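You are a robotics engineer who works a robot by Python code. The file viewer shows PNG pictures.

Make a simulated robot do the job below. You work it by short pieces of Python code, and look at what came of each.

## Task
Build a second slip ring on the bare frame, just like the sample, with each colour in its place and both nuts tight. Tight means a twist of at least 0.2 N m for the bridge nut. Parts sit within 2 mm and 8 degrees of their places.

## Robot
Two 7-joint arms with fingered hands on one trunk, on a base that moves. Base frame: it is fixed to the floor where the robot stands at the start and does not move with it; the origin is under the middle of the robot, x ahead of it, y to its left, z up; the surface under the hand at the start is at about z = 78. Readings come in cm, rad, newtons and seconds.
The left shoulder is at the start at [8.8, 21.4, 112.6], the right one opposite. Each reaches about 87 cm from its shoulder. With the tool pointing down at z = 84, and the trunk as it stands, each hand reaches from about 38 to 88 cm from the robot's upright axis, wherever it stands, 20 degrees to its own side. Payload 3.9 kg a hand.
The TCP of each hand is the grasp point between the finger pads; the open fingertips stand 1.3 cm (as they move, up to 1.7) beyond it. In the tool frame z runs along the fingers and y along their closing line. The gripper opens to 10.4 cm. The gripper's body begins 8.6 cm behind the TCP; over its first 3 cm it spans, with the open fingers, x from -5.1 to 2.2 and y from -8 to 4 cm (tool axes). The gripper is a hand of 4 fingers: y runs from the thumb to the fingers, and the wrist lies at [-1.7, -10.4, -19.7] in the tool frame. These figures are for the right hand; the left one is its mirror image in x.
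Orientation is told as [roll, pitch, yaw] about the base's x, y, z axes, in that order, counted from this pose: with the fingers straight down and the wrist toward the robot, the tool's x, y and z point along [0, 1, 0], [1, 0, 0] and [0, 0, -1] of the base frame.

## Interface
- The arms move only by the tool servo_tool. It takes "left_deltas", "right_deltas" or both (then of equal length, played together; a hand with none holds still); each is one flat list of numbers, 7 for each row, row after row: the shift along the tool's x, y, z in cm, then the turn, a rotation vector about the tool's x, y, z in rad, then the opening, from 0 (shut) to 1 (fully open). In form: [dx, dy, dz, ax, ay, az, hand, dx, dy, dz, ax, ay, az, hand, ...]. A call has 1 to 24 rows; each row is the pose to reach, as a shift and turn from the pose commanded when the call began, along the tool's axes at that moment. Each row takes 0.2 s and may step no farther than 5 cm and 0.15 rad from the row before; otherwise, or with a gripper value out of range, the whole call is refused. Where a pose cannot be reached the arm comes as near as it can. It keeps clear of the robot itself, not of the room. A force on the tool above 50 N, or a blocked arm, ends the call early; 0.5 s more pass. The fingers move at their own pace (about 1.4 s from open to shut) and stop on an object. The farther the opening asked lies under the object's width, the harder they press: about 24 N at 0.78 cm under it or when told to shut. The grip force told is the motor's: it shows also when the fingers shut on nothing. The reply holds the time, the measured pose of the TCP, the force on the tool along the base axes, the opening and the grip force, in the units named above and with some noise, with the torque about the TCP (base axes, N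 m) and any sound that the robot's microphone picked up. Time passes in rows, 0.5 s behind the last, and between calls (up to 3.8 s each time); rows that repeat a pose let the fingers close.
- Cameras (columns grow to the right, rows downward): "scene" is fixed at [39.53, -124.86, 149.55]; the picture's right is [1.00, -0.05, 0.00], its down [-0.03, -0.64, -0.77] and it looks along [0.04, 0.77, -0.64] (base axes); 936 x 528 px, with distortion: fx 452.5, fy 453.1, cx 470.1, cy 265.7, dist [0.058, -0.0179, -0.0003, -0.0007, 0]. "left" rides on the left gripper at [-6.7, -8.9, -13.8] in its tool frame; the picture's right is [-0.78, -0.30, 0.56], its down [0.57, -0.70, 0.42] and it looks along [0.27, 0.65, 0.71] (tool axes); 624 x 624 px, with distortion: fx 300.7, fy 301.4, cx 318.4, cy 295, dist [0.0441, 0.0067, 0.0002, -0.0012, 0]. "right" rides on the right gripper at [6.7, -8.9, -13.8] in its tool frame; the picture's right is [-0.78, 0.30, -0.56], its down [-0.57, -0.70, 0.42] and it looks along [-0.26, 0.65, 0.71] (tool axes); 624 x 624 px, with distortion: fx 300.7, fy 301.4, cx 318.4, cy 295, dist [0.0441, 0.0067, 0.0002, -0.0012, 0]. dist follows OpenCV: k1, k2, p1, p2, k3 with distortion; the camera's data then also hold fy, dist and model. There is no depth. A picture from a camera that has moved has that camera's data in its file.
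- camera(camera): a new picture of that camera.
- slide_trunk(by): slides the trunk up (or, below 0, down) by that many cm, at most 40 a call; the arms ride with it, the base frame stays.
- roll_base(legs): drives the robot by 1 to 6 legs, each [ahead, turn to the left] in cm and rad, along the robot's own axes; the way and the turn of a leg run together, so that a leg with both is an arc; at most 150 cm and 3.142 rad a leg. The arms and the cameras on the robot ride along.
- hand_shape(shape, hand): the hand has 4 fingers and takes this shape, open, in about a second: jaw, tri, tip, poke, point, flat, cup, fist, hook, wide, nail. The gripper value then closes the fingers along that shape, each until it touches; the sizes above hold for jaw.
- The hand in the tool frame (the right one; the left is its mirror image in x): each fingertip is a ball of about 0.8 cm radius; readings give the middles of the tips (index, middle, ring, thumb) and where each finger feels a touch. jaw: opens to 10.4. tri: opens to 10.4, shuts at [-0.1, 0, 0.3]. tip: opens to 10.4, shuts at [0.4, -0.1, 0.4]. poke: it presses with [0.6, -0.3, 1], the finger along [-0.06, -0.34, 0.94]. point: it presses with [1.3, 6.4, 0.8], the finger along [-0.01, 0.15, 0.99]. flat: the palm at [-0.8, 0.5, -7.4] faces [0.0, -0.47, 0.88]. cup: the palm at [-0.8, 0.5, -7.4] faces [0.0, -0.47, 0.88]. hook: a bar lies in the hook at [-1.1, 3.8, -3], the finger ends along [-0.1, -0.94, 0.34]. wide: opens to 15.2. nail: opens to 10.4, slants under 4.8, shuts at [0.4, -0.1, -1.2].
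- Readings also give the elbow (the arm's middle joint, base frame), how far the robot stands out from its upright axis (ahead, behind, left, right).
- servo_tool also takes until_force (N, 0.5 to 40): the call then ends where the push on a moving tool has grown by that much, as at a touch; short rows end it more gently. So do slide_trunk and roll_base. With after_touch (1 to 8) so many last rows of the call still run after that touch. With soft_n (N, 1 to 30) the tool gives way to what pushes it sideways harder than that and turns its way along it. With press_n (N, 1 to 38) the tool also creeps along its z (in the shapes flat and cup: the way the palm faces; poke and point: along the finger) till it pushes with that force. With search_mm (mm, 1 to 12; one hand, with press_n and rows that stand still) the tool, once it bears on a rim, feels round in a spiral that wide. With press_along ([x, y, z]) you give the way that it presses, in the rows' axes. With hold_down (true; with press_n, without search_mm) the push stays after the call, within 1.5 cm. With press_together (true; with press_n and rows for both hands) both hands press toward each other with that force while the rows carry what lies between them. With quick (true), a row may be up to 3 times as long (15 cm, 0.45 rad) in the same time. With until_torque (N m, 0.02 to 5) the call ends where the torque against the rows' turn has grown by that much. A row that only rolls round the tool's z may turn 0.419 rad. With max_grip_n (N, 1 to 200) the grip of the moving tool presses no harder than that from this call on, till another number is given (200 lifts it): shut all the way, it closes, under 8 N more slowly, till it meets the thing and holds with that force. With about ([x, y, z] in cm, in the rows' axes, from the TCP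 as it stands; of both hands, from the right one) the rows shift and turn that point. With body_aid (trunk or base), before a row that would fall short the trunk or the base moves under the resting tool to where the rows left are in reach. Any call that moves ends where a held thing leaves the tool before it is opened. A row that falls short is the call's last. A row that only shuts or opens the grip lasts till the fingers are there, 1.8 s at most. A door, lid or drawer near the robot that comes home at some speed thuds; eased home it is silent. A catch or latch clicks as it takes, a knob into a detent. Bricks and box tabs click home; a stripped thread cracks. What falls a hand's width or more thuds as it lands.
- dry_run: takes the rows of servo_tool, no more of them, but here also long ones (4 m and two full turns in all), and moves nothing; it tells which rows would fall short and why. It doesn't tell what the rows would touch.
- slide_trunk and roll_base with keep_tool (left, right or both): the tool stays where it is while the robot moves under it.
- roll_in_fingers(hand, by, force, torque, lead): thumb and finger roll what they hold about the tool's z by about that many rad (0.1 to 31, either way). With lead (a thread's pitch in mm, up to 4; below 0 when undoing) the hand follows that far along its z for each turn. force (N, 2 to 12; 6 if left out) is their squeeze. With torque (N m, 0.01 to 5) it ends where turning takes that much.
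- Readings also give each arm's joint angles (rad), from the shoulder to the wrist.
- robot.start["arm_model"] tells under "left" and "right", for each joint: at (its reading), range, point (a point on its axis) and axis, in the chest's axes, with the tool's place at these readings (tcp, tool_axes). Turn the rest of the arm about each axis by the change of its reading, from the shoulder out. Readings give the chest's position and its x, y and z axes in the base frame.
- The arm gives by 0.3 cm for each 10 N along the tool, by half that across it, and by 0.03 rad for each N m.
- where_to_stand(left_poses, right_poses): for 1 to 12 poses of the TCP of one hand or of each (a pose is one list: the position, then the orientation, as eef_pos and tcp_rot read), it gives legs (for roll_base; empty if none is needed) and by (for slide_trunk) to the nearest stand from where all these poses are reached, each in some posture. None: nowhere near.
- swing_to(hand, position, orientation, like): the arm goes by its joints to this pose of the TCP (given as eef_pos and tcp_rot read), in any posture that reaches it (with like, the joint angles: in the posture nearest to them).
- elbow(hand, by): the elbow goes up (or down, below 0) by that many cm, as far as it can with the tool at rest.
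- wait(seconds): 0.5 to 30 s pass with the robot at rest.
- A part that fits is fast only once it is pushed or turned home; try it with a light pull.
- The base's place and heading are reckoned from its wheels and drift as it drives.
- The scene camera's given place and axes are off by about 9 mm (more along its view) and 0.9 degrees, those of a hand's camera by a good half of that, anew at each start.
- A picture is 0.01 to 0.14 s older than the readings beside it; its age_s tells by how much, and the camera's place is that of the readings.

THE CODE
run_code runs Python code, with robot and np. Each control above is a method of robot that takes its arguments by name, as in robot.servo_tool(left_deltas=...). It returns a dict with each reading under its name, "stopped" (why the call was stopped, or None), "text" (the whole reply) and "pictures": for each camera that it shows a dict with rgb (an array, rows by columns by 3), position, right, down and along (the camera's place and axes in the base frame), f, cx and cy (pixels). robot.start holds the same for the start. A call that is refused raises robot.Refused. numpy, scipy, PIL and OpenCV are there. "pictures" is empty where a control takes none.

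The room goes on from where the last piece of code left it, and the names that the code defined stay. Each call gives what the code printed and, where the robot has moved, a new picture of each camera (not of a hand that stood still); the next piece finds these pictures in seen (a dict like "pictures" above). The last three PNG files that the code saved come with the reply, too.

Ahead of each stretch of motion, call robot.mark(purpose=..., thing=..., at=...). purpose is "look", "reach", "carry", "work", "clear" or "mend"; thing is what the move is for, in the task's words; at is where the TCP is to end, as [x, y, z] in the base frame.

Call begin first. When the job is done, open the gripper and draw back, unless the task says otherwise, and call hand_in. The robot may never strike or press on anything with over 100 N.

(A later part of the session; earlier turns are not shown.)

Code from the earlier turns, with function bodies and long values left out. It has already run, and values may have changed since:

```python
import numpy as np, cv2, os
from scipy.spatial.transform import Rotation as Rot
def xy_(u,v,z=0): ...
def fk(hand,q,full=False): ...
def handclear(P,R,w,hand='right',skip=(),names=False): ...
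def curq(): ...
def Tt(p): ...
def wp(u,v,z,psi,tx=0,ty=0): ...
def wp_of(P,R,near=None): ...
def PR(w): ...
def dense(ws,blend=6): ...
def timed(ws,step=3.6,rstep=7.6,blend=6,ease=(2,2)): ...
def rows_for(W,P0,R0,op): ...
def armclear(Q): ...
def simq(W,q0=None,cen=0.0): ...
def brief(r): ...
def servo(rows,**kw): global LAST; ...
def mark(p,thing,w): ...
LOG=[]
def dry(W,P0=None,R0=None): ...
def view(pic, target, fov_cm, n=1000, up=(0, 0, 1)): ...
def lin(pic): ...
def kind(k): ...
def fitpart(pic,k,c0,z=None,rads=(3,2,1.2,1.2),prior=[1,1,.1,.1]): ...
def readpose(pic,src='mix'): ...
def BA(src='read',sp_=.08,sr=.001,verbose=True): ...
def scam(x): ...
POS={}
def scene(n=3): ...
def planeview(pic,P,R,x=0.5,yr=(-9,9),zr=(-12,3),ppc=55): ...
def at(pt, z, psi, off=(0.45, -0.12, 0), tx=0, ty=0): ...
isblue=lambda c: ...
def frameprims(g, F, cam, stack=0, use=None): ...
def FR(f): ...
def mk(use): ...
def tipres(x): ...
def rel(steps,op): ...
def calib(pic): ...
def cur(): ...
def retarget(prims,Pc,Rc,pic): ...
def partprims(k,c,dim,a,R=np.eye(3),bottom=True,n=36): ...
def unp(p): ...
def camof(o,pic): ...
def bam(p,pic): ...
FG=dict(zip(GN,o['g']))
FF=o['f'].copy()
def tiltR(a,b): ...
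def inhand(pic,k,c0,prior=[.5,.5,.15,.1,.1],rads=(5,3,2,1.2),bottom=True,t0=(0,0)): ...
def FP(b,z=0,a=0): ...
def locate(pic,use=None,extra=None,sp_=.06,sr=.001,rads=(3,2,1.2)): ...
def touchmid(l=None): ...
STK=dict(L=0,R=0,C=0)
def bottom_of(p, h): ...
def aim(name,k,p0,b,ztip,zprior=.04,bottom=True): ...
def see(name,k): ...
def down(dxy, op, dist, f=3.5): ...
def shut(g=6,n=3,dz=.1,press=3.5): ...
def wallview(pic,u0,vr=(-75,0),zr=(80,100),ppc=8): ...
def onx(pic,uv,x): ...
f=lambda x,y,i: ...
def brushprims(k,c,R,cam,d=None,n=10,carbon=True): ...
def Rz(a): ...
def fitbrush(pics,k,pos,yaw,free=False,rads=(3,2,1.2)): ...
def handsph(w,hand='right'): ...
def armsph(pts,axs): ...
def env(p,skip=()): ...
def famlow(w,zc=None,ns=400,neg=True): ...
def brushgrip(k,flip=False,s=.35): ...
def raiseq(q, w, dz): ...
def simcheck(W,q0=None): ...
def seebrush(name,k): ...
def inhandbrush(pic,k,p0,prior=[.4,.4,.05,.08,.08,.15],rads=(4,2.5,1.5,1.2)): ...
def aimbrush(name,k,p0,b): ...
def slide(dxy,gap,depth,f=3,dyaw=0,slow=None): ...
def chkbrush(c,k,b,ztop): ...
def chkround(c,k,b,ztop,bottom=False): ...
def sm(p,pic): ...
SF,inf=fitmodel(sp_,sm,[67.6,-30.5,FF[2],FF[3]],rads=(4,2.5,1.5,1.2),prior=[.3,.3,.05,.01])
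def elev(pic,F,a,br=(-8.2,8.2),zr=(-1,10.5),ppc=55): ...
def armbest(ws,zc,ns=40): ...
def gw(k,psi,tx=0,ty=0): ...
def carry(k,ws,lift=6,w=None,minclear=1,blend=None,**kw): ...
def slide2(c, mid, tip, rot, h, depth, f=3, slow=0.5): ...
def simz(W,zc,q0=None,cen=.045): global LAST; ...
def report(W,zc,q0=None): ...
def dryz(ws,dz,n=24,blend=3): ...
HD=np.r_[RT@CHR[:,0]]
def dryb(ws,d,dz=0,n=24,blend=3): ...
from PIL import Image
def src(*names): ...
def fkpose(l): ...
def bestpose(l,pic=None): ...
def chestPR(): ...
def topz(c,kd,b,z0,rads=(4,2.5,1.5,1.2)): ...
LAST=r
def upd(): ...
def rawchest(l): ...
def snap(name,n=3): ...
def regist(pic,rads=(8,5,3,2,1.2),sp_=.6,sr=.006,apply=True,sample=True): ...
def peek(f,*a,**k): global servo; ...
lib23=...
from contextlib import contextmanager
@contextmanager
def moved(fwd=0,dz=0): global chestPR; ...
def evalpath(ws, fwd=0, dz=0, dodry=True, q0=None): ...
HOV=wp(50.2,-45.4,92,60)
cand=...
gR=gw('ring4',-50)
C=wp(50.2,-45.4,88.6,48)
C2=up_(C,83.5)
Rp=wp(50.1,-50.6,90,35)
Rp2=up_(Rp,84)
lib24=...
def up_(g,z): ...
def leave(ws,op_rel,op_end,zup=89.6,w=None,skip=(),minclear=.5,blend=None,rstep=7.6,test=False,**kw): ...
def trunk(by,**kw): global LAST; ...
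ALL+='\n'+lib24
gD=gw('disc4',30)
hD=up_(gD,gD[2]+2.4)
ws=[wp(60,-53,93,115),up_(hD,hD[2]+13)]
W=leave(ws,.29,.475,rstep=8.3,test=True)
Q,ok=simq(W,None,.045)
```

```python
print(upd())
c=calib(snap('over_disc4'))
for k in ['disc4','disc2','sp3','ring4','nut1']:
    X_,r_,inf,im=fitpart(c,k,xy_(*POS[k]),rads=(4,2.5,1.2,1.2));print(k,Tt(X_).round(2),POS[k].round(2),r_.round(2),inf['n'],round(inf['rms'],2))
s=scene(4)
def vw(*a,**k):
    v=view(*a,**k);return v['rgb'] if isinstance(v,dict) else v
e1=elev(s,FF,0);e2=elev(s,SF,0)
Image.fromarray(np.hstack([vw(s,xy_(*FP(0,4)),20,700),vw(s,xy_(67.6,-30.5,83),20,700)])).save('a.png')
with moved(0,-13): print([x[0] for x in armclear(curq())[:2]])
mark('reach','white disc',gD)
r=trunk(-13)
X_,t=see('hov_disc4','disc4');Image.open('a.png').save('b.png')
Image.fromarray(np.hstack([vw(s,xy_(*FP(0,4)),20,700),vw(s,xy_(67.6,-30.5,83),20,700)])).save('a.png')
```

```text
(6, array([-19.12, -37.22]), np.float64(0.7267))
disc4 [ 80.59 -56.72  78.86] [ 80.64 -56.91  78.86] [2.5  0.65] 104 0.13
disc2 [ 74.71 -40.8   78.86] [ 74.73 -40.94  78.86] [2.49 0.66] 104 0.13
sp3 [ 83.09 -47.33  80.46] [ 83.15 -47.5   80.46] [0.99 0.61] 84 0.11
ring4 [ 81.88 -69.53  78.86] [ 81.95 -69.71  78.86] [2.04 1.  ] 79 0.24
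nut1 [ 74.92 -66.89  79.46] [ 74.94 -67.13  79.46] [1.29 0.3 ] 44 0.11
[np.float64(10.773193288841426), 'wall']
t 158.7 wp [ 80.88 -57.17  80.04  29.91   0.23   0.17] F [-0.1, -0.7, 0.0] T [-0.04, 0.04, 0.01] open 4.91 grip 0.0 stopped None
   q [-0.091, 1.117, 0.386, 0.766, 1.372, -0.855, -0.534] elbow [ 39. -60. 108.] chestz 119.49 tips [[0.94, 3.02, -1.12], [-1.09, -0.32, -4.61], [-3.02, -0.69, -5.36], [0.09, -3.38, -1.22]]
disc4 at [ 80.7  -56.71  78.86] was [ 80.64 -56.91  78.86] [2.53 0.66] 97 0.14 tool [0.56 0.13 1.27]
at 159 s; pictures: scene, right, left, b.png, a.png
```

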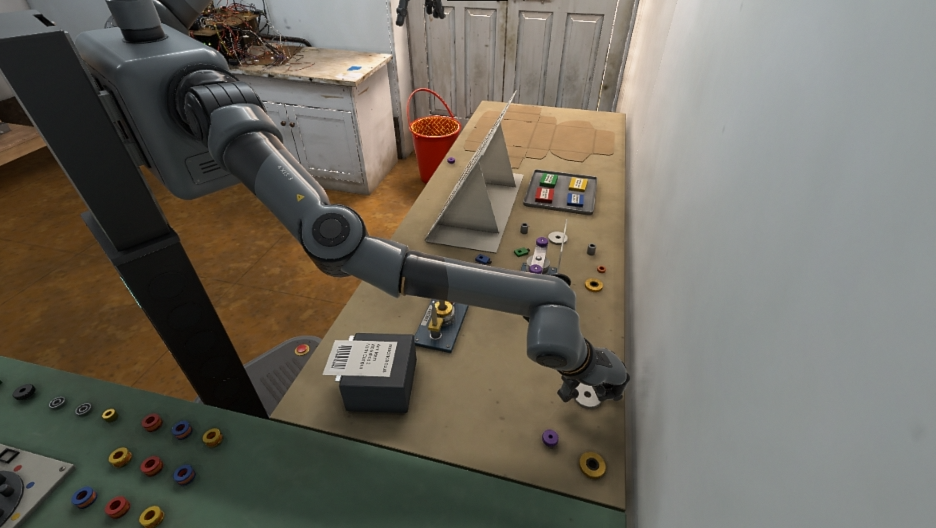

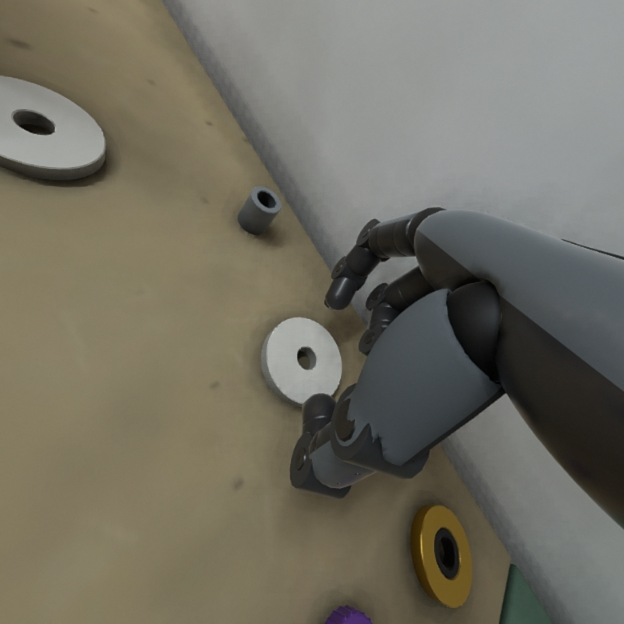

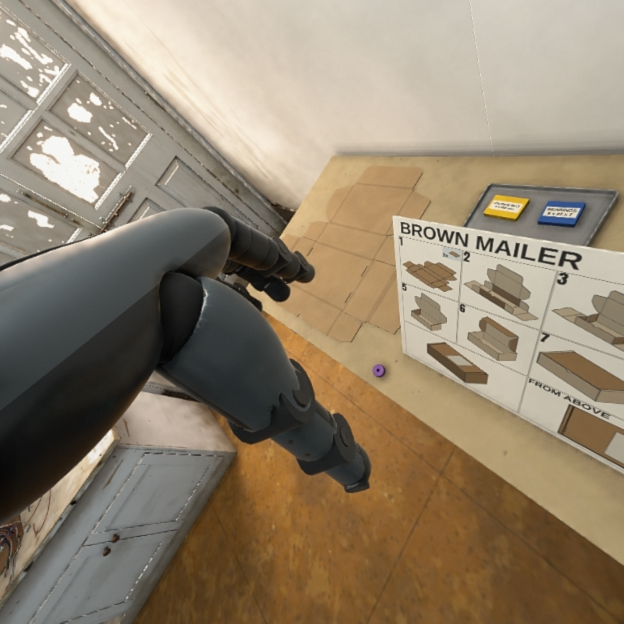

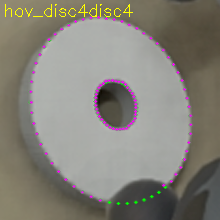

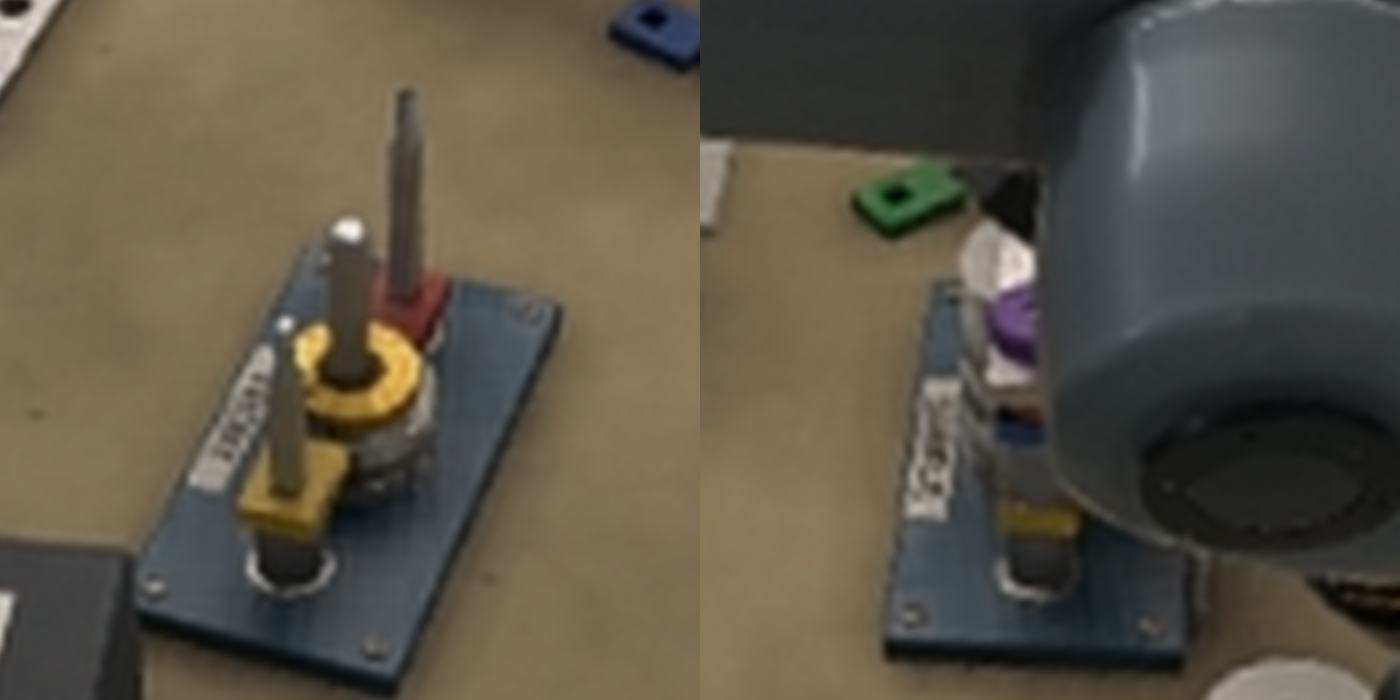

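```python
try: print(chkbrush(s,'yel',-5,3.3))
except Exception as e: print('chk',e)
def pickround(k,t,op,g,dz,press,ctr,ztop,extra=1.2):
    down(t[:2]-np.array(ctr),op,t[2]+extra);shut(g,dz=dz,press=press)
    p,inf,im=inhand(snap('in_'+k),kind(k),[ctr[0],ctr[1]-.1,ztop],prior=[.5,.5,.04,.1,.1])
    print('held',p[:3].round(2),np.degrees(p[3:]).round(1),inf['n'],round(inf['rms'],2));Image.fromarray(im).save('b.png');return p
pl=at(FP(0),88.9+.8,48,(.48,-.05,-1.1))
W=timed([wp_of(*cur()),gD,up_(gD,86),wp(58,-48,90.5,44),pl,up_(pl,83.5)],blend=3,ease=(0,0));print(dry(W),simcheck(W))
assert dry(W).startswith('every')
HP=pickround('disc4',t,.475,4,.15,4,(.48,.05),-1.1,1.17)
pl=at(FP(0),88.9+.8,48,tuple(HP[:3]))
mark('carry','white disc',up_(pl,83.6))
r=carry('disc4',[wp(58,-48,90.8,44),pl],lift=7)
sh,HP,c=aim('aim_D3','disc',HP,0,FG['hz'])
```

```text
yel seat: off [-0.   -0.    0.03] deg [ 0.  -0.8 -1.1] 36 0.12
[[[149 135 109]
  [149 135 109]
  [149 135 109]
  ...
  [225 196 131]
  [222 195 131]
  [220 193 131]]

 [[149 135 109]
  [149 135 109]
  [149 135 109]
  ...
  [222 194 129]
  [220 193 129]
  [218 190 128]]

 [[149 135 109]
  [149 135 109]
  [149 135 109]
  ...
  [220 192 127]
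  [218 190 127]
  [215 188 126]]

 ...

 [[104 109 115]
  [104 110 115]
  [104 110 116]
  ...
  [106 113 118]
  [106 113 118]
  [106 113 118]]

 [[104 109 115]
  [104 110 115]
  [104 110 116]
  ...
  [106 113 118]
  [106 113 118]
  [106 113 118]]

 [[103 109 115]
  [104 110 115]
  [104 110 115]
  ...
  [106 113 118]
  [106 113 118]
  [106 113 118]]]
every row is in reach (10.8, 'wall', True, array([-0.99,  0.59,  0.53,  2.32,  0.9 , -0.86, -0.01]))
t 160.6 wp [ 80.97 -57.1   77.71  29.91   0.11   0.17] F [0.5, -0.1, 1.8] T [0.02, -0.03, -0.01] open 4.91 grip 0.0 stopped stopped in row 7 (right hand): the force on the tool changed by as much as was asked; the commanded pose now lies on the row's line, as far along as the tool got
   q [0.014, 1.1, 0.354, 0.628, 1.379, -0.838, -0.634] elbow [ 40. -58. 107.] chestz 119.48 tips [[0.94, 3.02, -1.12], [-1.09, -0.32, -4.61], [-3.02, -0.69, -5.36], [-0.03, -3.44, -1.28]]
   extra {'right_touch': [[1.3, 2.76, -0.31], None, None, None], "right joints allow a turn about the tool's z of": [0.0, 0.0], 'stopped in row 7 (right hand)': "the force on the tool changed by as much as was asked; the commanded pose now lies on the row's line, as far along as the tool got"}
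t 161.7 wp [ 81.05 -57.18  77.52  29.91   0.11   0.17] F [1.8, -0.9, 2.3] T [0.04, -0.01, 0.03] open 4.53 grip 4.0 stopped None
   q [0.017, 1.098, 0.353, 0.623, 1.381, -0.834, -0.639] elbow [ 40. -57. 107.] chestz 119.49 tips [[1.06, 2.97, -1.19], [-1.06, -0.24, -5.05], [-3.03, -0.65, -5.97], [0.11, -3.05, -1.27]]
   extra {'left_mean force': [0.45, 0.33, 0.02], 'right_mean force': [0.32, -0.46, 2.46], 'right_touch': [[0.96, 2.41, -0.87], None, None, [0.14, -2.42, -1.27]], "right joints allow a turn about the tool's z of": [0.0, 0.0]}
held [ 0.52  0.17 -1.09] [-0.7  0. ] 103 0.18
rows 14 clear (np.float64(1.4), 'frame') every row is in reach arm (10.7, 'wall', True, array([-1.05,  0.61,  0.68,  2.41,  1.01, -0.95,  0.02]))
t 165.0 wp [ 50.17 -45.61  88.32  47.78   0.23  -0.34] F [-0.7, 0.1, -0.2] T [0.01, 0.05, 0.02] open 4.45 grip 4.5 stopped None
   q [-0.922, 0.49, 0.688, 2.421, 0.956, -1.093, -0.049] elbow [ 14. -72. 104.] chestz 119.35 tips [[1.06, 2.97, -1.19], [-1.04, -0.28, -5.31], [-2.94, -0.53, -6.13], [-0.12, -3.14, -1.24]]
   extra {'right_touch': [[0.85, 2.32, -1.2], None, None, [0.07, -2.36, -0.98]], "right joints allow a turn about the tool's z of": [4.538, -3.491]}
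   arm clear [np.float64(15.624775405436637), 'printer']
locate aim_D3 [-0.11 -0.04 -0.02] [ 0.0005  0.0004 -0.0003] 155 0.25
part [ 0.51  0.08 -1.08] [0.7 1.6] 110 0.24 under [ 0.53  0.07 -0.28] tip [0.36 0.16 0.71] shift [-0.17  0.09  0.99] touch [[0.85, 2.32, -1.2], None, None, [0.07, -2.36, -0.98]]
at 165 s; pictures: scene, right, b.png, a.png
```

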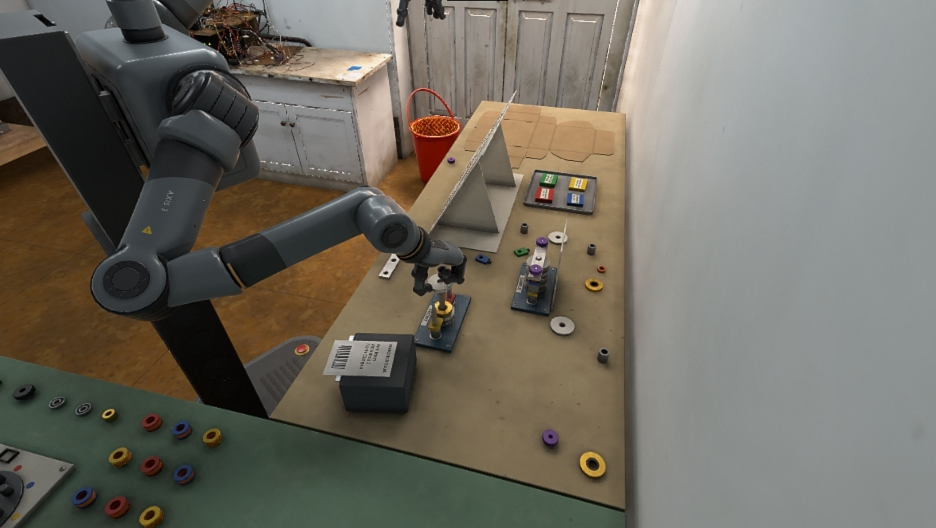

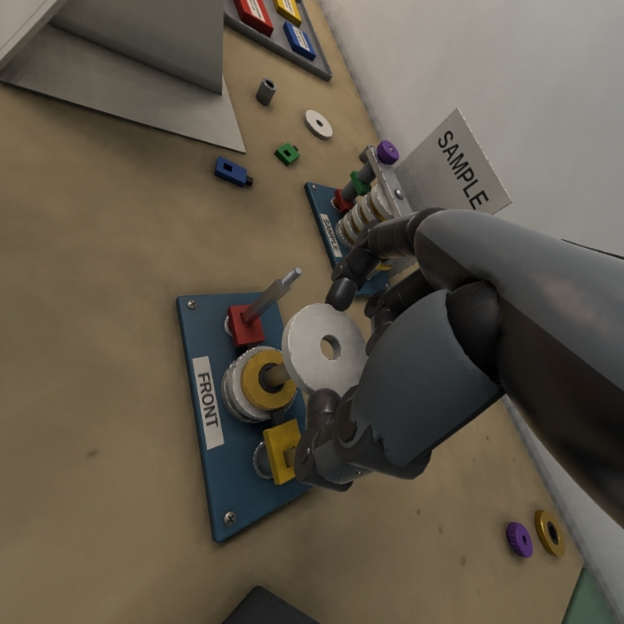

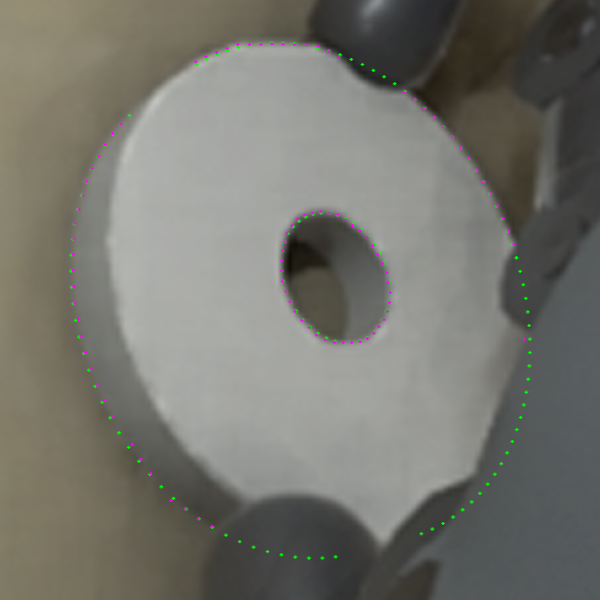

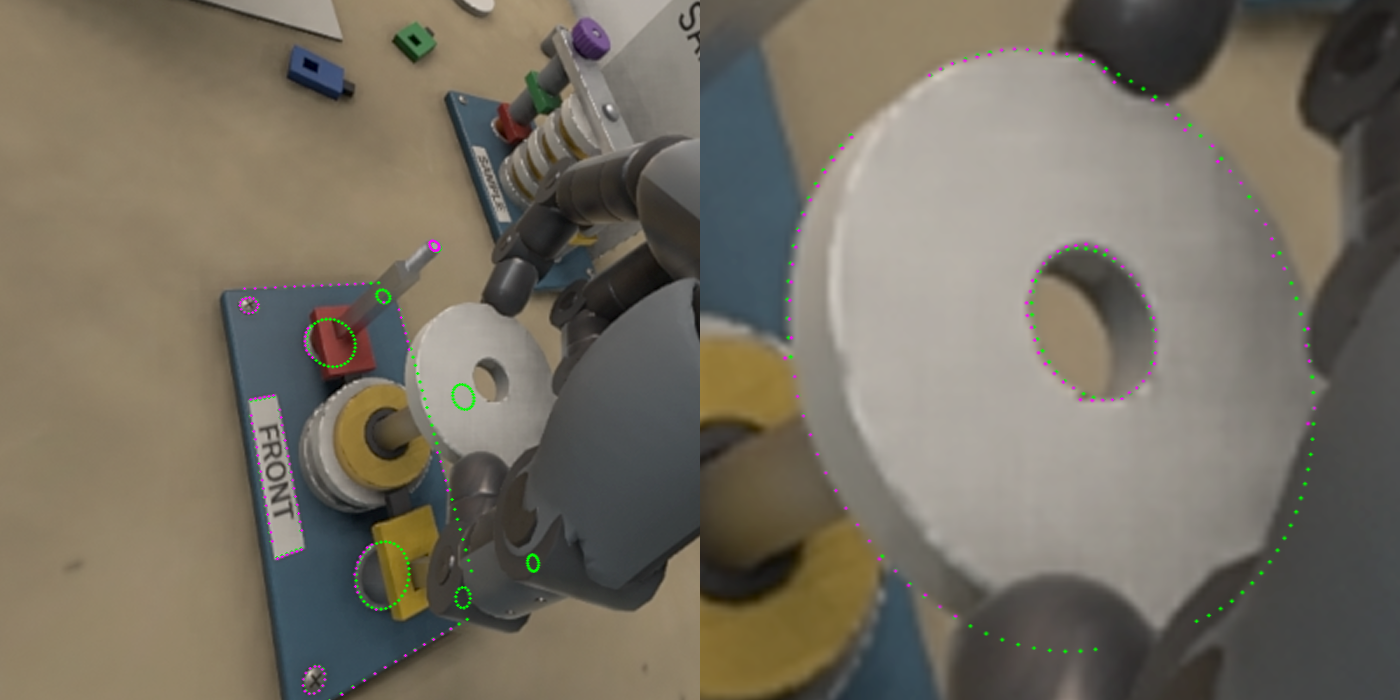

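```python
_=chkbrush(c,'yel',-5,3.3)
w0=wp_of(c['P']+c['R']@np.r_[sh[:2],0],c['R'])
for z in [86,85,84.5,84,83.5,83]: print(z,handclear(*PR(up_(w0,z)),4.5,names=True),handclear(*PR(up_(w0,z)),5.2,names=True))
r=slide(sh[:2],sh[2],4.6,slow=1.2)
p,inf,im=inhand(snap('on_D3'),'disc',HP[:3],prior=[.5,.5,.1,.1,.1]);print(p[:3].round(2),np.degrees(p[3:]).round(1),inf['n'])
```

```text
yel seat: off [-0.03 -0.04 -0.05] deg [-1.7 -0.5  2.2] 80 0.22
86 (np.float64(0.8), 'frame') (np.float64(0.8), 'frame')
85 (np.float64(0.2), 'frame') (np.float64(0.2), 'frame')
84.5 (np.float64(0.2), 'frame') (np.float64(0.2), 'frame')
84 (np.float64(0.2), 'frame') (np.float64(0.2), 'frame')
83.5 (np.float64(0.2), 'frame') (np.float64(0.2), 'frame')
83 (np.float64(0.2), 'frame') (np.float64(0.2), 'frame')
t 167.5 wp [ 50.24 -45.67  83.63  47.78   0.34  -0.23] F [-0.5, 0.2, 0.2] T [0.02, 0.02, 0.01] open 4.44 grip 4.3 stopped None
   q [-0.895, 0.457, 0.579, 2.33, 0.878, -1.007, -0.101] elbow [ 14. -72. 104.] chestz 119.35 tips [[1.01, 2.97, -1.18], [-1.04, -0.28, -5.31], [-2.94, -0.53, -6.13], [0.01, -3.12, -1.28]]
   extra {'right_touch': [[0.88, 2.36, -1.1], None, None, [0.24, -2.43, -0.98]], "right joints allow a turn about the tool's z of": [4.538, -3.491]}
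[ 0.54  0.09 -0.99] [1.5 2.1] 84
at 168 s; pictures: scene, right
```

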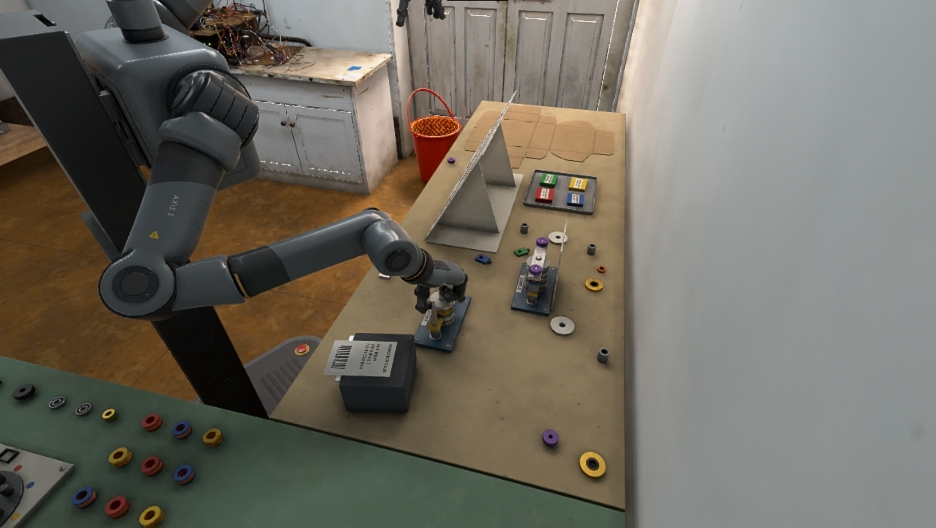

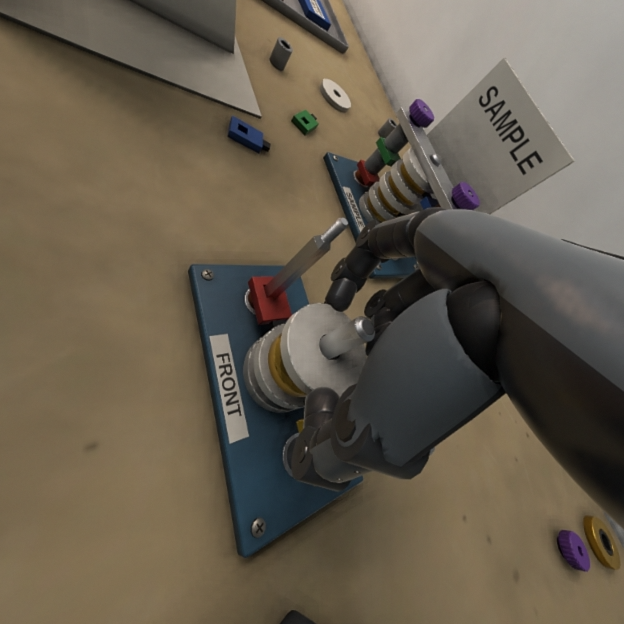

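```python
STK['C']=4.1
POS['ring4'][:2]=[81.92,-69.53];POS['sp3'][:2]=[83.12,-47.33];POS['nut1'][:2]=[74.95,-66.9];POS['disc2'][:2]=[74.72,-40.85]
gR=gw('ring4',-58);hR=up_(gR,gR[2]+2.4)
ws=[wp(60,-54,91.5,15),wp(79,-68,87,-50),hR]
W=leave(ws,.495,.46,skip=('ring4',),rstep=8.2,test=True)
pl=at(FP(0),88.9+.8,48,(.48,-.05,-1.2))
D=timed([W[-1],gR,up_(gR,86),wp(60,-53,91,20),pl,up_(pl,84)],blend=3,ease=(0,0))
A=np.vstack([W,D]);print(dry(A[np.linspace(0,len(A)-1,25).round().astype(int)[1:]]),simcheck(A))
mark('reach','brass ring',gR)
r=leave(ws,.495,.46,skip=('ring4',),rstep=8.2)
X_,t=see('hov_ring4','ring4')
```

```text
rows 19 clear (np.float64(1.7), 'wall')
every row is in reach arm (8.3, 'printer', True, array([ 0.26,  1.17, -0.31,  0.31,  0.82, -0.92,  1.33]))
every row is in reach (8.3, 'printer', True, array([-1.07,  0.69,  0.53,  2.32,  0.91, -0.77,  0.08]))
rows 19 clear (np.float64(1.7), 'wall')
every row is in reach arm (8.3, 'printer', True, array([ 0.26,  1.17, -0.31,  0.31,  0.82, -0.92,  1.33]))
t 172.9 wp [ 81.43 -69.72  79.9  -57.93  -0.11  -0.11] F [-0.6, -0.4, -0.8] T [-0.06, 0.03, 0.0] open 5.19 grip 2.7 stopped None
   q [0.265, 1.129, -0.086, 0.291, 0.602, -0.941, 1.292] elbow [ 42. -53. 108.] chestz 119.34 tips [[1.02, 3.03, -0.85], [-1.04, -0.28, -5.31], [-2.94, -0.58, -6.14], [0.04, -3.06, -1.06]]
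   extra {"right joints allow a turn about the tool's z of": [0.0, 0.0]}
   arm clear [np.float64(9.085653031826112), 'wall']
ring4 at [ 81.9  -69.61  78.86] was [ 81.92 -69.53  78.86] [1.93 1.  ] 80 0.16 tool [0.5  0.14 1.1 ]
at 173 s; pictures: scene, right, a.png
```

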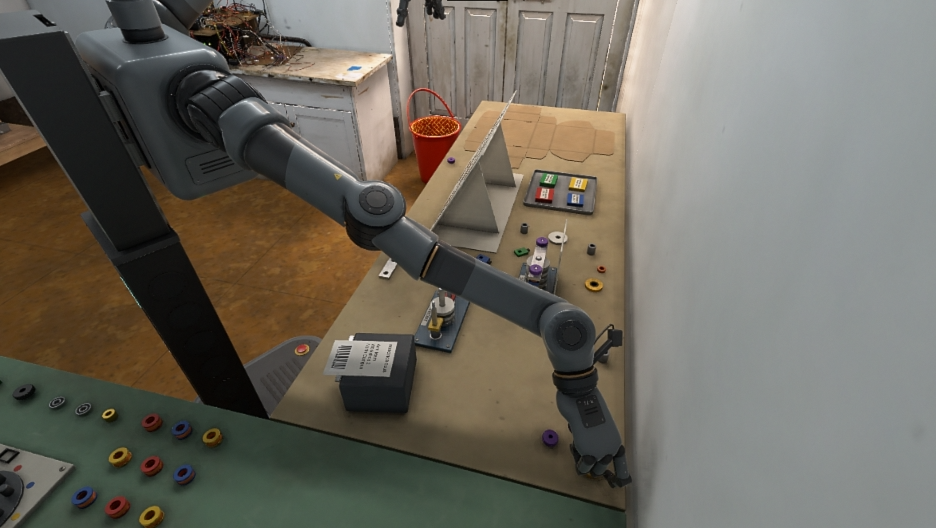

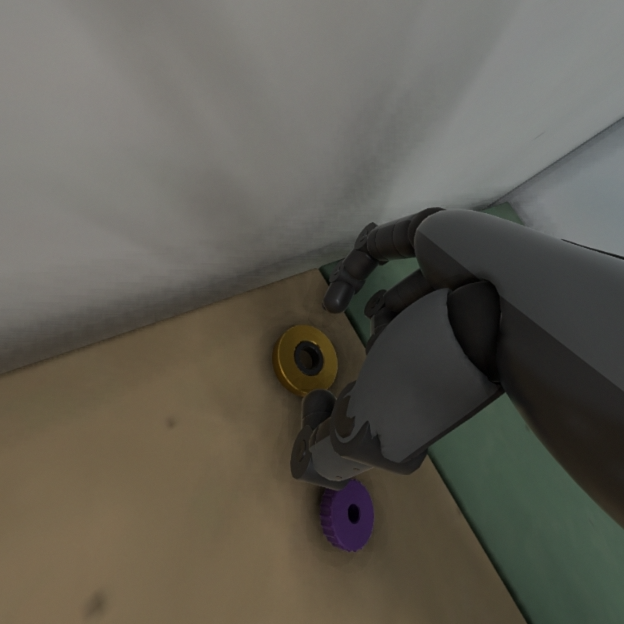

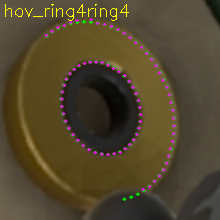

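```python
for l in LOG:
    if l.get('right_shape')=='nail' and l['right_opening']>3.3:
        f=l['right_fingertips'];print(l['time'],'z',l['right_eef_pos'][2],'open',l['right_opening'],'g',l['right_gripper_force'],f[0],f[3],f[1],[bool(x) for x in l.get('right_touch',[])])
```

```text
13.3 z 109.51 open 6.16 g 16.6 [0.99, 2.95, -0.4] [0.09, -3.17, -0.43] [-1.14, -0.36, -4.73] []
43.1 z 80.51 open 6.39 g 5.8 [0.93, 3.2, 0.02] [0.08, -3.38, -0.46] [-1.05, -0.3, -4.9] []
44.4 z 79.94 open 6.43 g 0.1 [0.98, 3.92, -0.13] [0.0, -4.1, -0.2] [-1.12, -0.38, -4.62] []
46.7 z 79.61 open 5.54 g 0.1 [1.0, 3.29, -0.66] [-0.01, -3.47, -0.83] [-1.12, -0.34, -4.66] []
48.5 z 78.22 open 5.52 g 0.0 [0.92, 3.42, -0.63] [-0.01, -3.61, -0.85] [-1.12, -0.34, -4.66] [False, False, False, True]
50.5 z 78.07 open 4.34 g 5.6 [1.02, 2.97, -1.25] [0.02, -2.95, -1.32] [-1.12, -0.3, -5.44] [True, False, False, True]
51.8 z 77.94 open 5.01 g 0.1 [1.02, 3.23, -0.98] [-0.03, -3.45, -1.24] [-1.16, -0.28, -4.81] []
52.9 z 77.76 open 5.0 g 0.1 [1.02, 3.23, -0.98] [0.08, -3.44, -1.15] [-1.07, -0.34, -4.59] [False, False, False, True]
54.0 z 77.69 open 4.48 g 5.8 [1.02, 2.84, -1.16] [0.03, -3.09, -1.27] [-1.12, -0.26, -5.1] [True, False, False, True]
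55.0 z 79.13 open 4.39 g 6.0 [1.05, 2.88, -1.14] [0.03, -3.09, -1.27] [-1.13, -0.31, -5.67] [True, False, False, True]
57.5 z 88.73 open 4.37 g 5.4 [1.05, 2.88, -1.14] [0.03, -3.09, -1.27] [-1.13, -0.31, -5.67] [True, False, False, True]
61.1 z 81.5 open 4.26 g 5.6 [1.05, 2.88, -1.14] [0.05, -3.02, -1.32] [-1.15, -0.22, -5.67] [True, False, False, True]
64.7 z 80.03 open 4.81 g 0.0 [1.09, 3.09, -1.11] [0.04, -3.29, -1.25] [-1.09, -0.31, -4.66] []
66.9 z 77.63 open 4.79 g 0.0 [1.05, 3.1, -1.19] [0.06, -3.15, -1.25] [-1.09, -0.31, -4.66] [True, False, False, False]
68.0 z 77.44 open 3.61 g 6.7 [0.92, 2.39, -1.16] [0.04, -2.71, -1.34] [-1.09, -0.19, -4.83] [True, False, False, True]
69.1 z 78.94 open 3.41 g 5.7 [0.9, 2.3, -1.24] [0.0, -2.62, -1.26] [-1.1, -0.27, -5.69] [True, False, False, True]
71.3 z 88.52 open 3.39 g 6.3 [0.9, 2.3, -1.24] [0.0, -2.62, -1.26] [-1.1, -0.27, -5.69] [True, False, False, True]
98.4 z 79.75 open 4.89 g 0.2 [1.01, 3.14, -1.13] [0.02, -3.38, -1.24] [-1.1, -0.39, -4.61] []
100.5 z 77.81 open 4.89 g 0.1 [1.01, 3.14, -1.13] [0.02, -3.38, -1.24] [-1.1, -0.39, -4.61] [True, False, False, False]
101.6 z 77.63 open 4.53 g 3.9 [1.04, 2.96, -1.19] [-0.02, -3.12, -1.24] [-1.17, -0.31, -5.05] [True, False, False, True]
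104.5 z 88.48 open 4.46 g 4.0 [1.04, 2.96, -1.19] [-0.02, -3.12, -1.24] [-1.14, -0.36, -5.3] [True, False, False, True]
108.1 z 82.54 open 4.4 g 4.0 [1.04, 2.96, -1.19] [0.0, -3.06, -1.29] [-1.06, -0.32, -5.39] [True, False, False, True]
125.4 z 79.8 open 4.78 g 0.1 [1.03, 3.08, -1.11] [-0.05, -3.32, -1.3] [-1.15, -0.31, -4.55] []
127.7 z 77.65 open 4.75 g 0.1 [0.98, 2.98, -1.16] [-0.05, -3.32, -1.3] [-1.15, -0.31, -4.55] [True, False, False, False]
128.8 z 77.58 open 3.73 g 5.0 [0.86, 2.48, -1.17] [0.12, -2.76, -1.33] [-1.14, -0.31, -4.84] [True, False, False, True]
131.4 z 88.31 open 3.46 g 4.6 [0.89, 2.28, -1.22] [-0.02, -2.7, -1.27] [-1.16, -0.2, -5.64] [True, False, False, True]
134.3 z 83.37 open 3.42 g 4.9 [0.89, 2.28, -1.22] [-0.02, -2.7, -1.27] [-1.16, -0.2, -5.64] [True, True, False, True]
135.4 z 83.41 open 4.56 g 0.0 [1.03, 2.87, -1.15] [-0.05, -3.17, -1.36] [-1.16, -0.2, -5.64] [False, True, False, False]
156.6 z 92.8 open 4.91 g 0.1 [0.94, 3.02, -1.12] [0.09, -3.38, -1.22] [-1.09, -0.32, -4.61] []
158.7 z 80.04 open 4.91 g 0.0 [0.94, 3.02, -1.12] [0.09, -3.38, -1.22] [-1.09, -0.32, -4.61] []
160.6 z 77.71 open 4.91 g 0.0 [0.94, 3.02, -1.12] [-0.03, -3.44, -1.28] [-1.09, -0.32, -4.61] [True, False, False, False]
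161.7 z 77.52 open 4.53 g 4.0 [1.06, 2.97, -1.19] [0.11, -3.05, -1.27] [-1.06, -0.24, -5.05] [True, False, False, True]
165.0 z 88.32 open 4.45 g 4.5 [1.06, 2.97, -1.19] [-0.12, -3.14, -1.24] [-1.04, -0.28, -5.31] [True, False, False, True]
167.5 z 83.63 open 4.44 g 4.3 [1.01, 2.97, -1.18] [0.01, -3.12, -1.28] [-1.04, -0.28, -5.31] [True, False, False, True]
172.9 z 79.9 open 5.19 g 2.7 [1.02, 3.03, -0.85] [0.04, -3.06, -1.06] [-1.04, -0.28, -5.31] []
at 173 s; pictures: none, as the robot has not moved
```

```python
def down(dxy,op,dist,f=3.5,**kw):
    P0,R0=cur();dn=R0.T@np.array([0,0,-1.]);zs=list(np.arange(dist-.45,.25,-.5)[::-1])+[dist-.2,dist-.05,dist+.1,dist+.25]
    return servo(rel([np.r_[dxy,0]*min(1,(i+1)/2)+dn*z for i,z in enumerate(zs)],op),until_force=f,**kw)
r=down(t[:2]-[.48,.05],.435,t[2]+1.22,max_grip_n=6)
if r['right_opening']<5 and r['right_eef_pos'][2]<77.85:
    shut(6,dz=.12,press=3.5)
    HP,inf,im=inhand(snap('in_ring4'),'ring',[.48,0,-1.2],prior=[.5,.5,.04,.1,.1]);print('held',HP[:3].round(2),np.degrees(HP[3:]).round(1),inf['n']);Image.fromarray(im).save('a.png')
```

```text
t 175.1 wp [ 81.6  -69.72  78.56 -57.58   0.17   0.11] F [0.6, 0.8, -0.4] T [-0.06, -0.01, 0.0] open 4.53 grip 0.0 stopped None
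   q [0.387, 1.237, -1.232, 0.291, 1.599, -0.787, 1.377] elbow [ 42. -52. 109.] chestz 119.4 tips [[0.97, 2.99, -1.24], [-1.09, -0.36, -4.61], [-2.95, -0.67, -5.43], [0.01, -3.13, -1.31]]
   extra {'right hand out of reach, approached as far as the arm can': 'row 4 (row 4: the arm is stretched; short by 0.6 cm and 0.0 rad)', "right joints allow a turn about the tool's z of": [0.0, -0.175]}
at 175 s; pictures: scene, right
```

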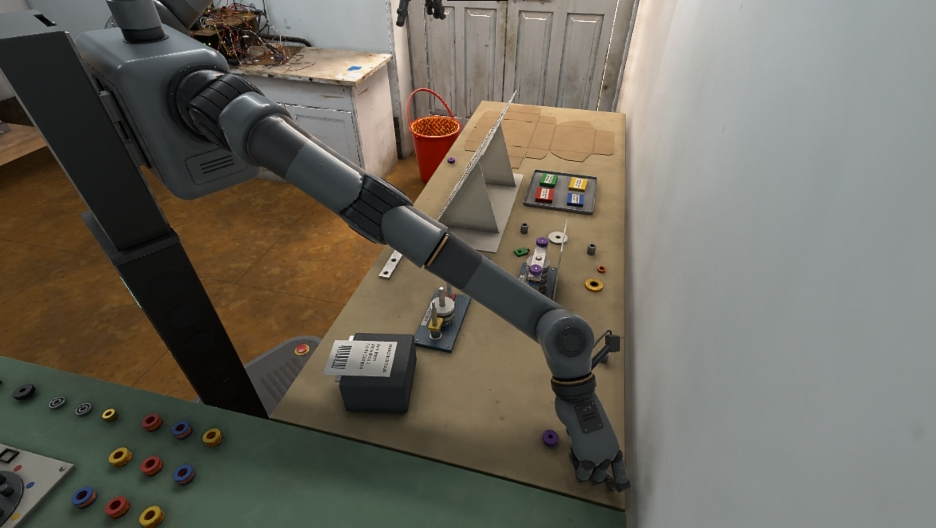

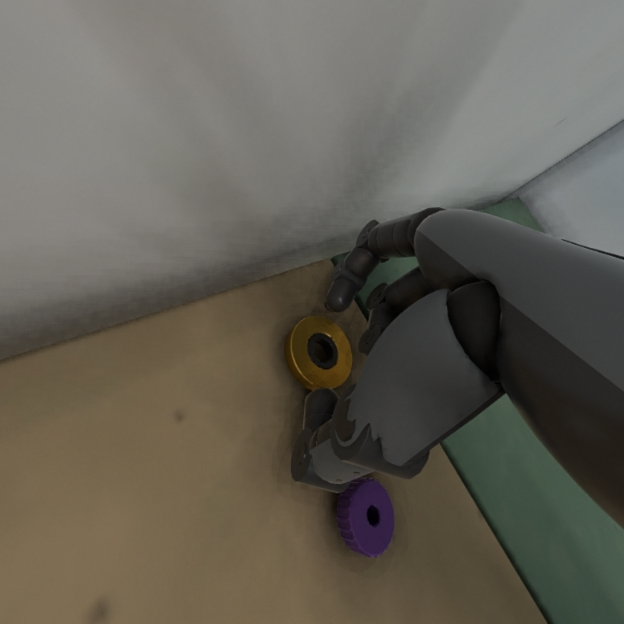

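```python
w0=wp_of(*cur());print(w0.round(2),curq())
pl=at(FP(0),88.9+.8,48,(.48,-.05,-1.2))
for dz in [-1.2,-2,-3,-4]:
  for keep in [True,False]:
    q=curq()
    if keep:
        for z in np.linspace(0,dz,6)[1:]:
            with moved(0,z): q=simq([w0],q,.045)[0][-1]
    elif dz<-1.3: continue
    with moved(0,dz):
        D=timed([up_(w0,77.5),up_(gR,86),wp(60,-53,91,20),pl,up_(pl,84)],blend=3,ease=(2,2))
        Q,ok=simq(D,q,.045);cl,n_,sc,el=armclear(Q)
        print(dz,keep,q.round(2),ok.all(),round(cl.min(),1),n_[cl.argmin()],np.round(np.min(sc),1),Q[-1].round(2));print(el[::3].round(0).tolist())
D=timed([up_(w0,80),up_(gR,86),wp(60,-53,91,20),pl,up_(pl,84)],blend=3,ease=(2,2));print(len(D),dry(D+[0,0,3,0,0,0]))
```

```text
[ 81.51 -69.78  78.67 -57.65   0.17   0.21] [ 0.387  1.237 -1.232  0.291  1.599 -0.787  1.377]
-1.2 True [ 0.43  1.19 -1.21  0.16  1.61 -0.81  1.28] False 6.8 wall 16.2 [ 0.43  1.21 -1.13  0.06  2.83 -1.46 -1.28]
[[42.0, -51.0, 107.0], [43.0, -51.0, 110.0], [44.0, -51.0, 111.0], [44.0, -52.0, 113.0], [44.0, -52.0, 114.0], [44.0, -52.0, 112.0], [42.0, -51.0, 108.0]]
-1.2 False [ 0.39  1.24 -1.23  0.29  1.6  -0.79  1.38] False 6.8 wall 16.2 [ 0.43  1.21 -1.13  0.06  2.83 -1.46 -1.28]
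[[42.0, -51.0, 107.0], [43.0, -51.0, 110.0], [44.0, -51.0, 111.0], [44.0, -52.0, 113.0], [44.0, -52.0, 114.0], [44.0, -52.0, 112.0], [42.0, -51.0, 108.0]]
-2 True [ 0.46  1.16 -1.2   0.1   1.61 -0.83  1.23] False 6.6 wall 16.2 [ 0.44  1.22 -1.15  0.06  2.83 -1.48 -1.27]
[[42.0, -50.0, 106.0], [43.0, -51.0, 109.0], [44.0, -51.0, 111.0], [44.0, -52.0, 113.0], [44.0, -52.0, 114.0], [44.0, -52.0, 112.0], [43.0, -51.0, 108.0]]
-3 True [ 0.49  1.16 -1.33  0.06  1.75 -0.84  1.19] False 6.4 wall 16.1 [ 0.46  1.24 -1.17  0.06  2.83 -1.5  -1.25]
[[42.0, -50.0, 105.0], [43.0, -51.0, 109.0], [44.0, -51.0, 111.0], [44.0, -52.0, 112.0], [44.0, -52.0, 113.0], [44.0, -51.0, 111.0], [43.0, -51.0, 107.0]]
-4 True [ 0.56  1.17 -2.44  0.06  2.83 -0.83  1.15] False 6.3 wall 16.4 [ 0.49  1.26 -1.19  0.06  2.83 -1.52 -1.23]
[[42.0, -51.0, 105.0], [44.0, -51.0, 108.0], [44.0, -51.0, 110.0], [44.0, -52.0, 112.0], [44.0, -52.0, 113.0], [44.0, -51.0, 111.0], [43.0, -51.0, 107.0]]
19 right hand would fall short: row 14, 15, 16, 17, 18, 19 (row 14: joint 2 at its end (1 is at the shoulder); short by 2.0 cm and 0.087 rad; another posture of the arm reaches the last pose; with body_aid the robot looks for a place from which the rows are in reach)
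at 175 s; pictures: scene
```

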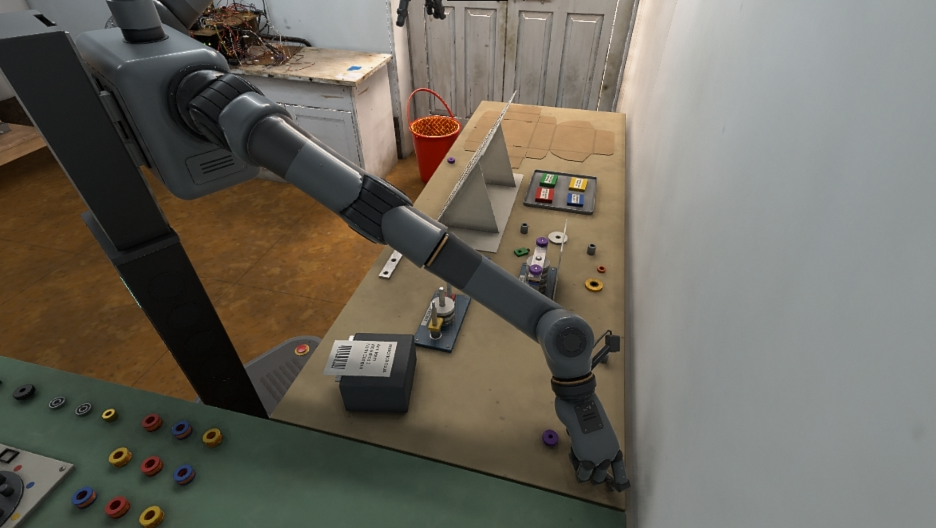

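```python
from scipy.optimize import least_squares
def ikj3(w,j3,q0):
    c,Rc=chestPR();P,R=PR(w);Pt=(P-c)@Rc;Rt=Rc.T@R
    def f(x):
        q=np.r_[x[:2],j3,x[2:]];p,r=fk('right',q);return np.r_[p-Pt,20*Rot.from_matrix(r@Rt.T).as_rotvec()]
    x0=np.delete(q0,2);lo=np.full(6,-4.);lo[2]=.3;x0[2]=max(x0[2],.45)
    s=least_squares(f,x0,bounds=(lo,np.full(6,4.)));return np.r_[s.x[:2],j3,s.x[2:]],s.cost
for dz in [-3,-5]:
  with moved(0,dz):
    q=curq()
    for j3 in [-1.6,-1.23,-.8,-.4,0,.4,.8]:
        q,cost=ikj3(w0,j3,q);cl,n_,sc,el=armclear(q);print(dz,q.round(2),round(cost,4),el.round(1),cl.round(1),n_)
```

```text
-3 [ 0.48  1.5  -1.6   0.69  1.74 -0.72  1.58] 0.0 [[ 43.2 -55.3 113.2]] [9.1] ['wall']
-3 [ 0.29  1.49 -1.23  0.69  1.54 -0.79  1.59] 0.0 [[ 42.5 -56.7 112.4]] [9.1] ['wall']
-3 [ 0.11  1.42 -0.8   0.67  1.29 -0.88  1.56] 0.0 [[ 41.7 -57.9 110.6]] [9.1] ['wall']
-3 [ 0.04  1.31 -0.4   0.62  1.   -0.97  1.48] 0.0 [[ 40.9 -58.1 108.2]] [9.1] ['wall']
-3 [ 0.08  1.17  0.    0.52  0.63 -1.03  1.35] 0.0 [[ 40.6 -56.4 105.7]] [9.1] ['wall']
-3 [ 0.24  1.07  0.4   0.38  0.19 -1.02  1.21] 0.0 [[ 41.4 -53.2 104.9]] [8.3] ['frame']
-3 [ 0.35  1.02  0.8   0.3  -0.24 -0.98  1.12] 0.0117 [[ 42.  -51.5 105.3]] [7.4] ['frame']
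-5 [ 0.5   1.58 -1.6   0.78  1.71 -0.73  1.6 ] 0.0 [[ 43.1 -56.1 113.4]] [9.1] ['wall']
-5 [ 0.28  1.57 -1.23  0.78  1.55 -0.8   1.61] 0.0 [[ 42.5 -57.5 112.5]] [9.1] ['wall']
-5 [ 0.07  1.5  -0.8   0.76  1.33 -0.89  1.59] 0.0 [[ 41.6 -58.9 110.8]] [9.1] ['wall']
-5 [-0.04  1.39 -0.4   0.72  1.07 -0.99  1.52] 0.0 [[ 40.7 -59.6 108.2]] [9.1] ['wall']
-5 [-0.02  1.23  0.    0.65  0.71 -1.08  1.4 ] 0.0 [[ 40.1 -58.6 104.8]] [9.1] ['wall']
-5 [ 0.12  1.08  0.4   0.55  0.27 -1.12  1.23] 0.0 [[ 40.4 -55.5 102.5]] [7.6] ['printer']
-5 [ 0.3   1.01  0.8   0.42 -0.19 -1.07  1.09] 0.0 [[ 41.5 -52.2 102.6]] [5.7] ['frame']
at 175 s; pictures: none, as the robot has not moved
```

```python
mark('mend','brass ring',gR)
r=trunk(-3,keep_tool='right')
ez=r['right_elbow'][2];print(ez)
if curq()[2]<-.3:
    r=robot.elbow(hand='right',by=round(106.0-ez,1));LAST=r;LOG.append({k:v for k,v in r.items() if k!='pictures'});brief(r)
X_,t=see('hov_ring4b','ring4')
w0=wp_of(*cur())
D=timed([w0,up_(w0,77.3),up_(gR,86),wp(60,-53,90.5,20),pl,up_(pl,84)],blend=[.01,3,3,1],ease=(2,2));print(len(D),dry(D),simcheck(D))
print(dry([up_(w0,z) for z in (78.2,77.8,77.5,77.2)]))
```

```text
t 176.2 wp [ 81.65 -69.74  78.61 -57.7    0.17   0.23] F [0.3, -0.4, -0.7] T [0.03, -0.02, 0.0] open 4.53 grip 0.1 stopped None
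   q [0.485, 1.15, -1.229, 0.054, 1.651, -0.836, 1.194] elbow [ 43. -49. 106.] chestz 117.09 tips [[0.97, 2.99, -1.24], [-1.09, -0.36, -4.61], [-2.95, -0.67, -5.43], [0.01, -3.13, -1.31]]
   extra {'right hand out of reach, approached as far as the arm can': 'row 1'}
105.59
t 176.7 wp [ 81.65 -69.75  78.6  -57.7    0.17   0.11] F [0.8, -0.1, -0.1] T [0.0, 0.0, 0.0] open 4.53 grip 0.0 stopped None
   q [0.485, 1.15, -1.23, 0.054, 1.651, -0.836, 1.196] elbow [ 42. -49. 106.] chestz 117.09 tips [[0.97, 2.99, -1.24], [-1.09, -0.36, -4.61], [-2.95, -0.67, -5.43], [0.01, -3.13, -1.31]]
ring4 at [ 82.04 -69.66  78.86] was [ 81.92 -69.53  78.86] [1.94 1.01] 84 0.2 tool [ 0.44  0.15 -0.17]
20 every row is in reach (6.6, 'wall', False, array([ 0.45,  1.23, -1.16,  0.06,  2.83, -1.49, -1.26]))
every row is in reach
at 177 s; pictures: scene, left, a.png
```

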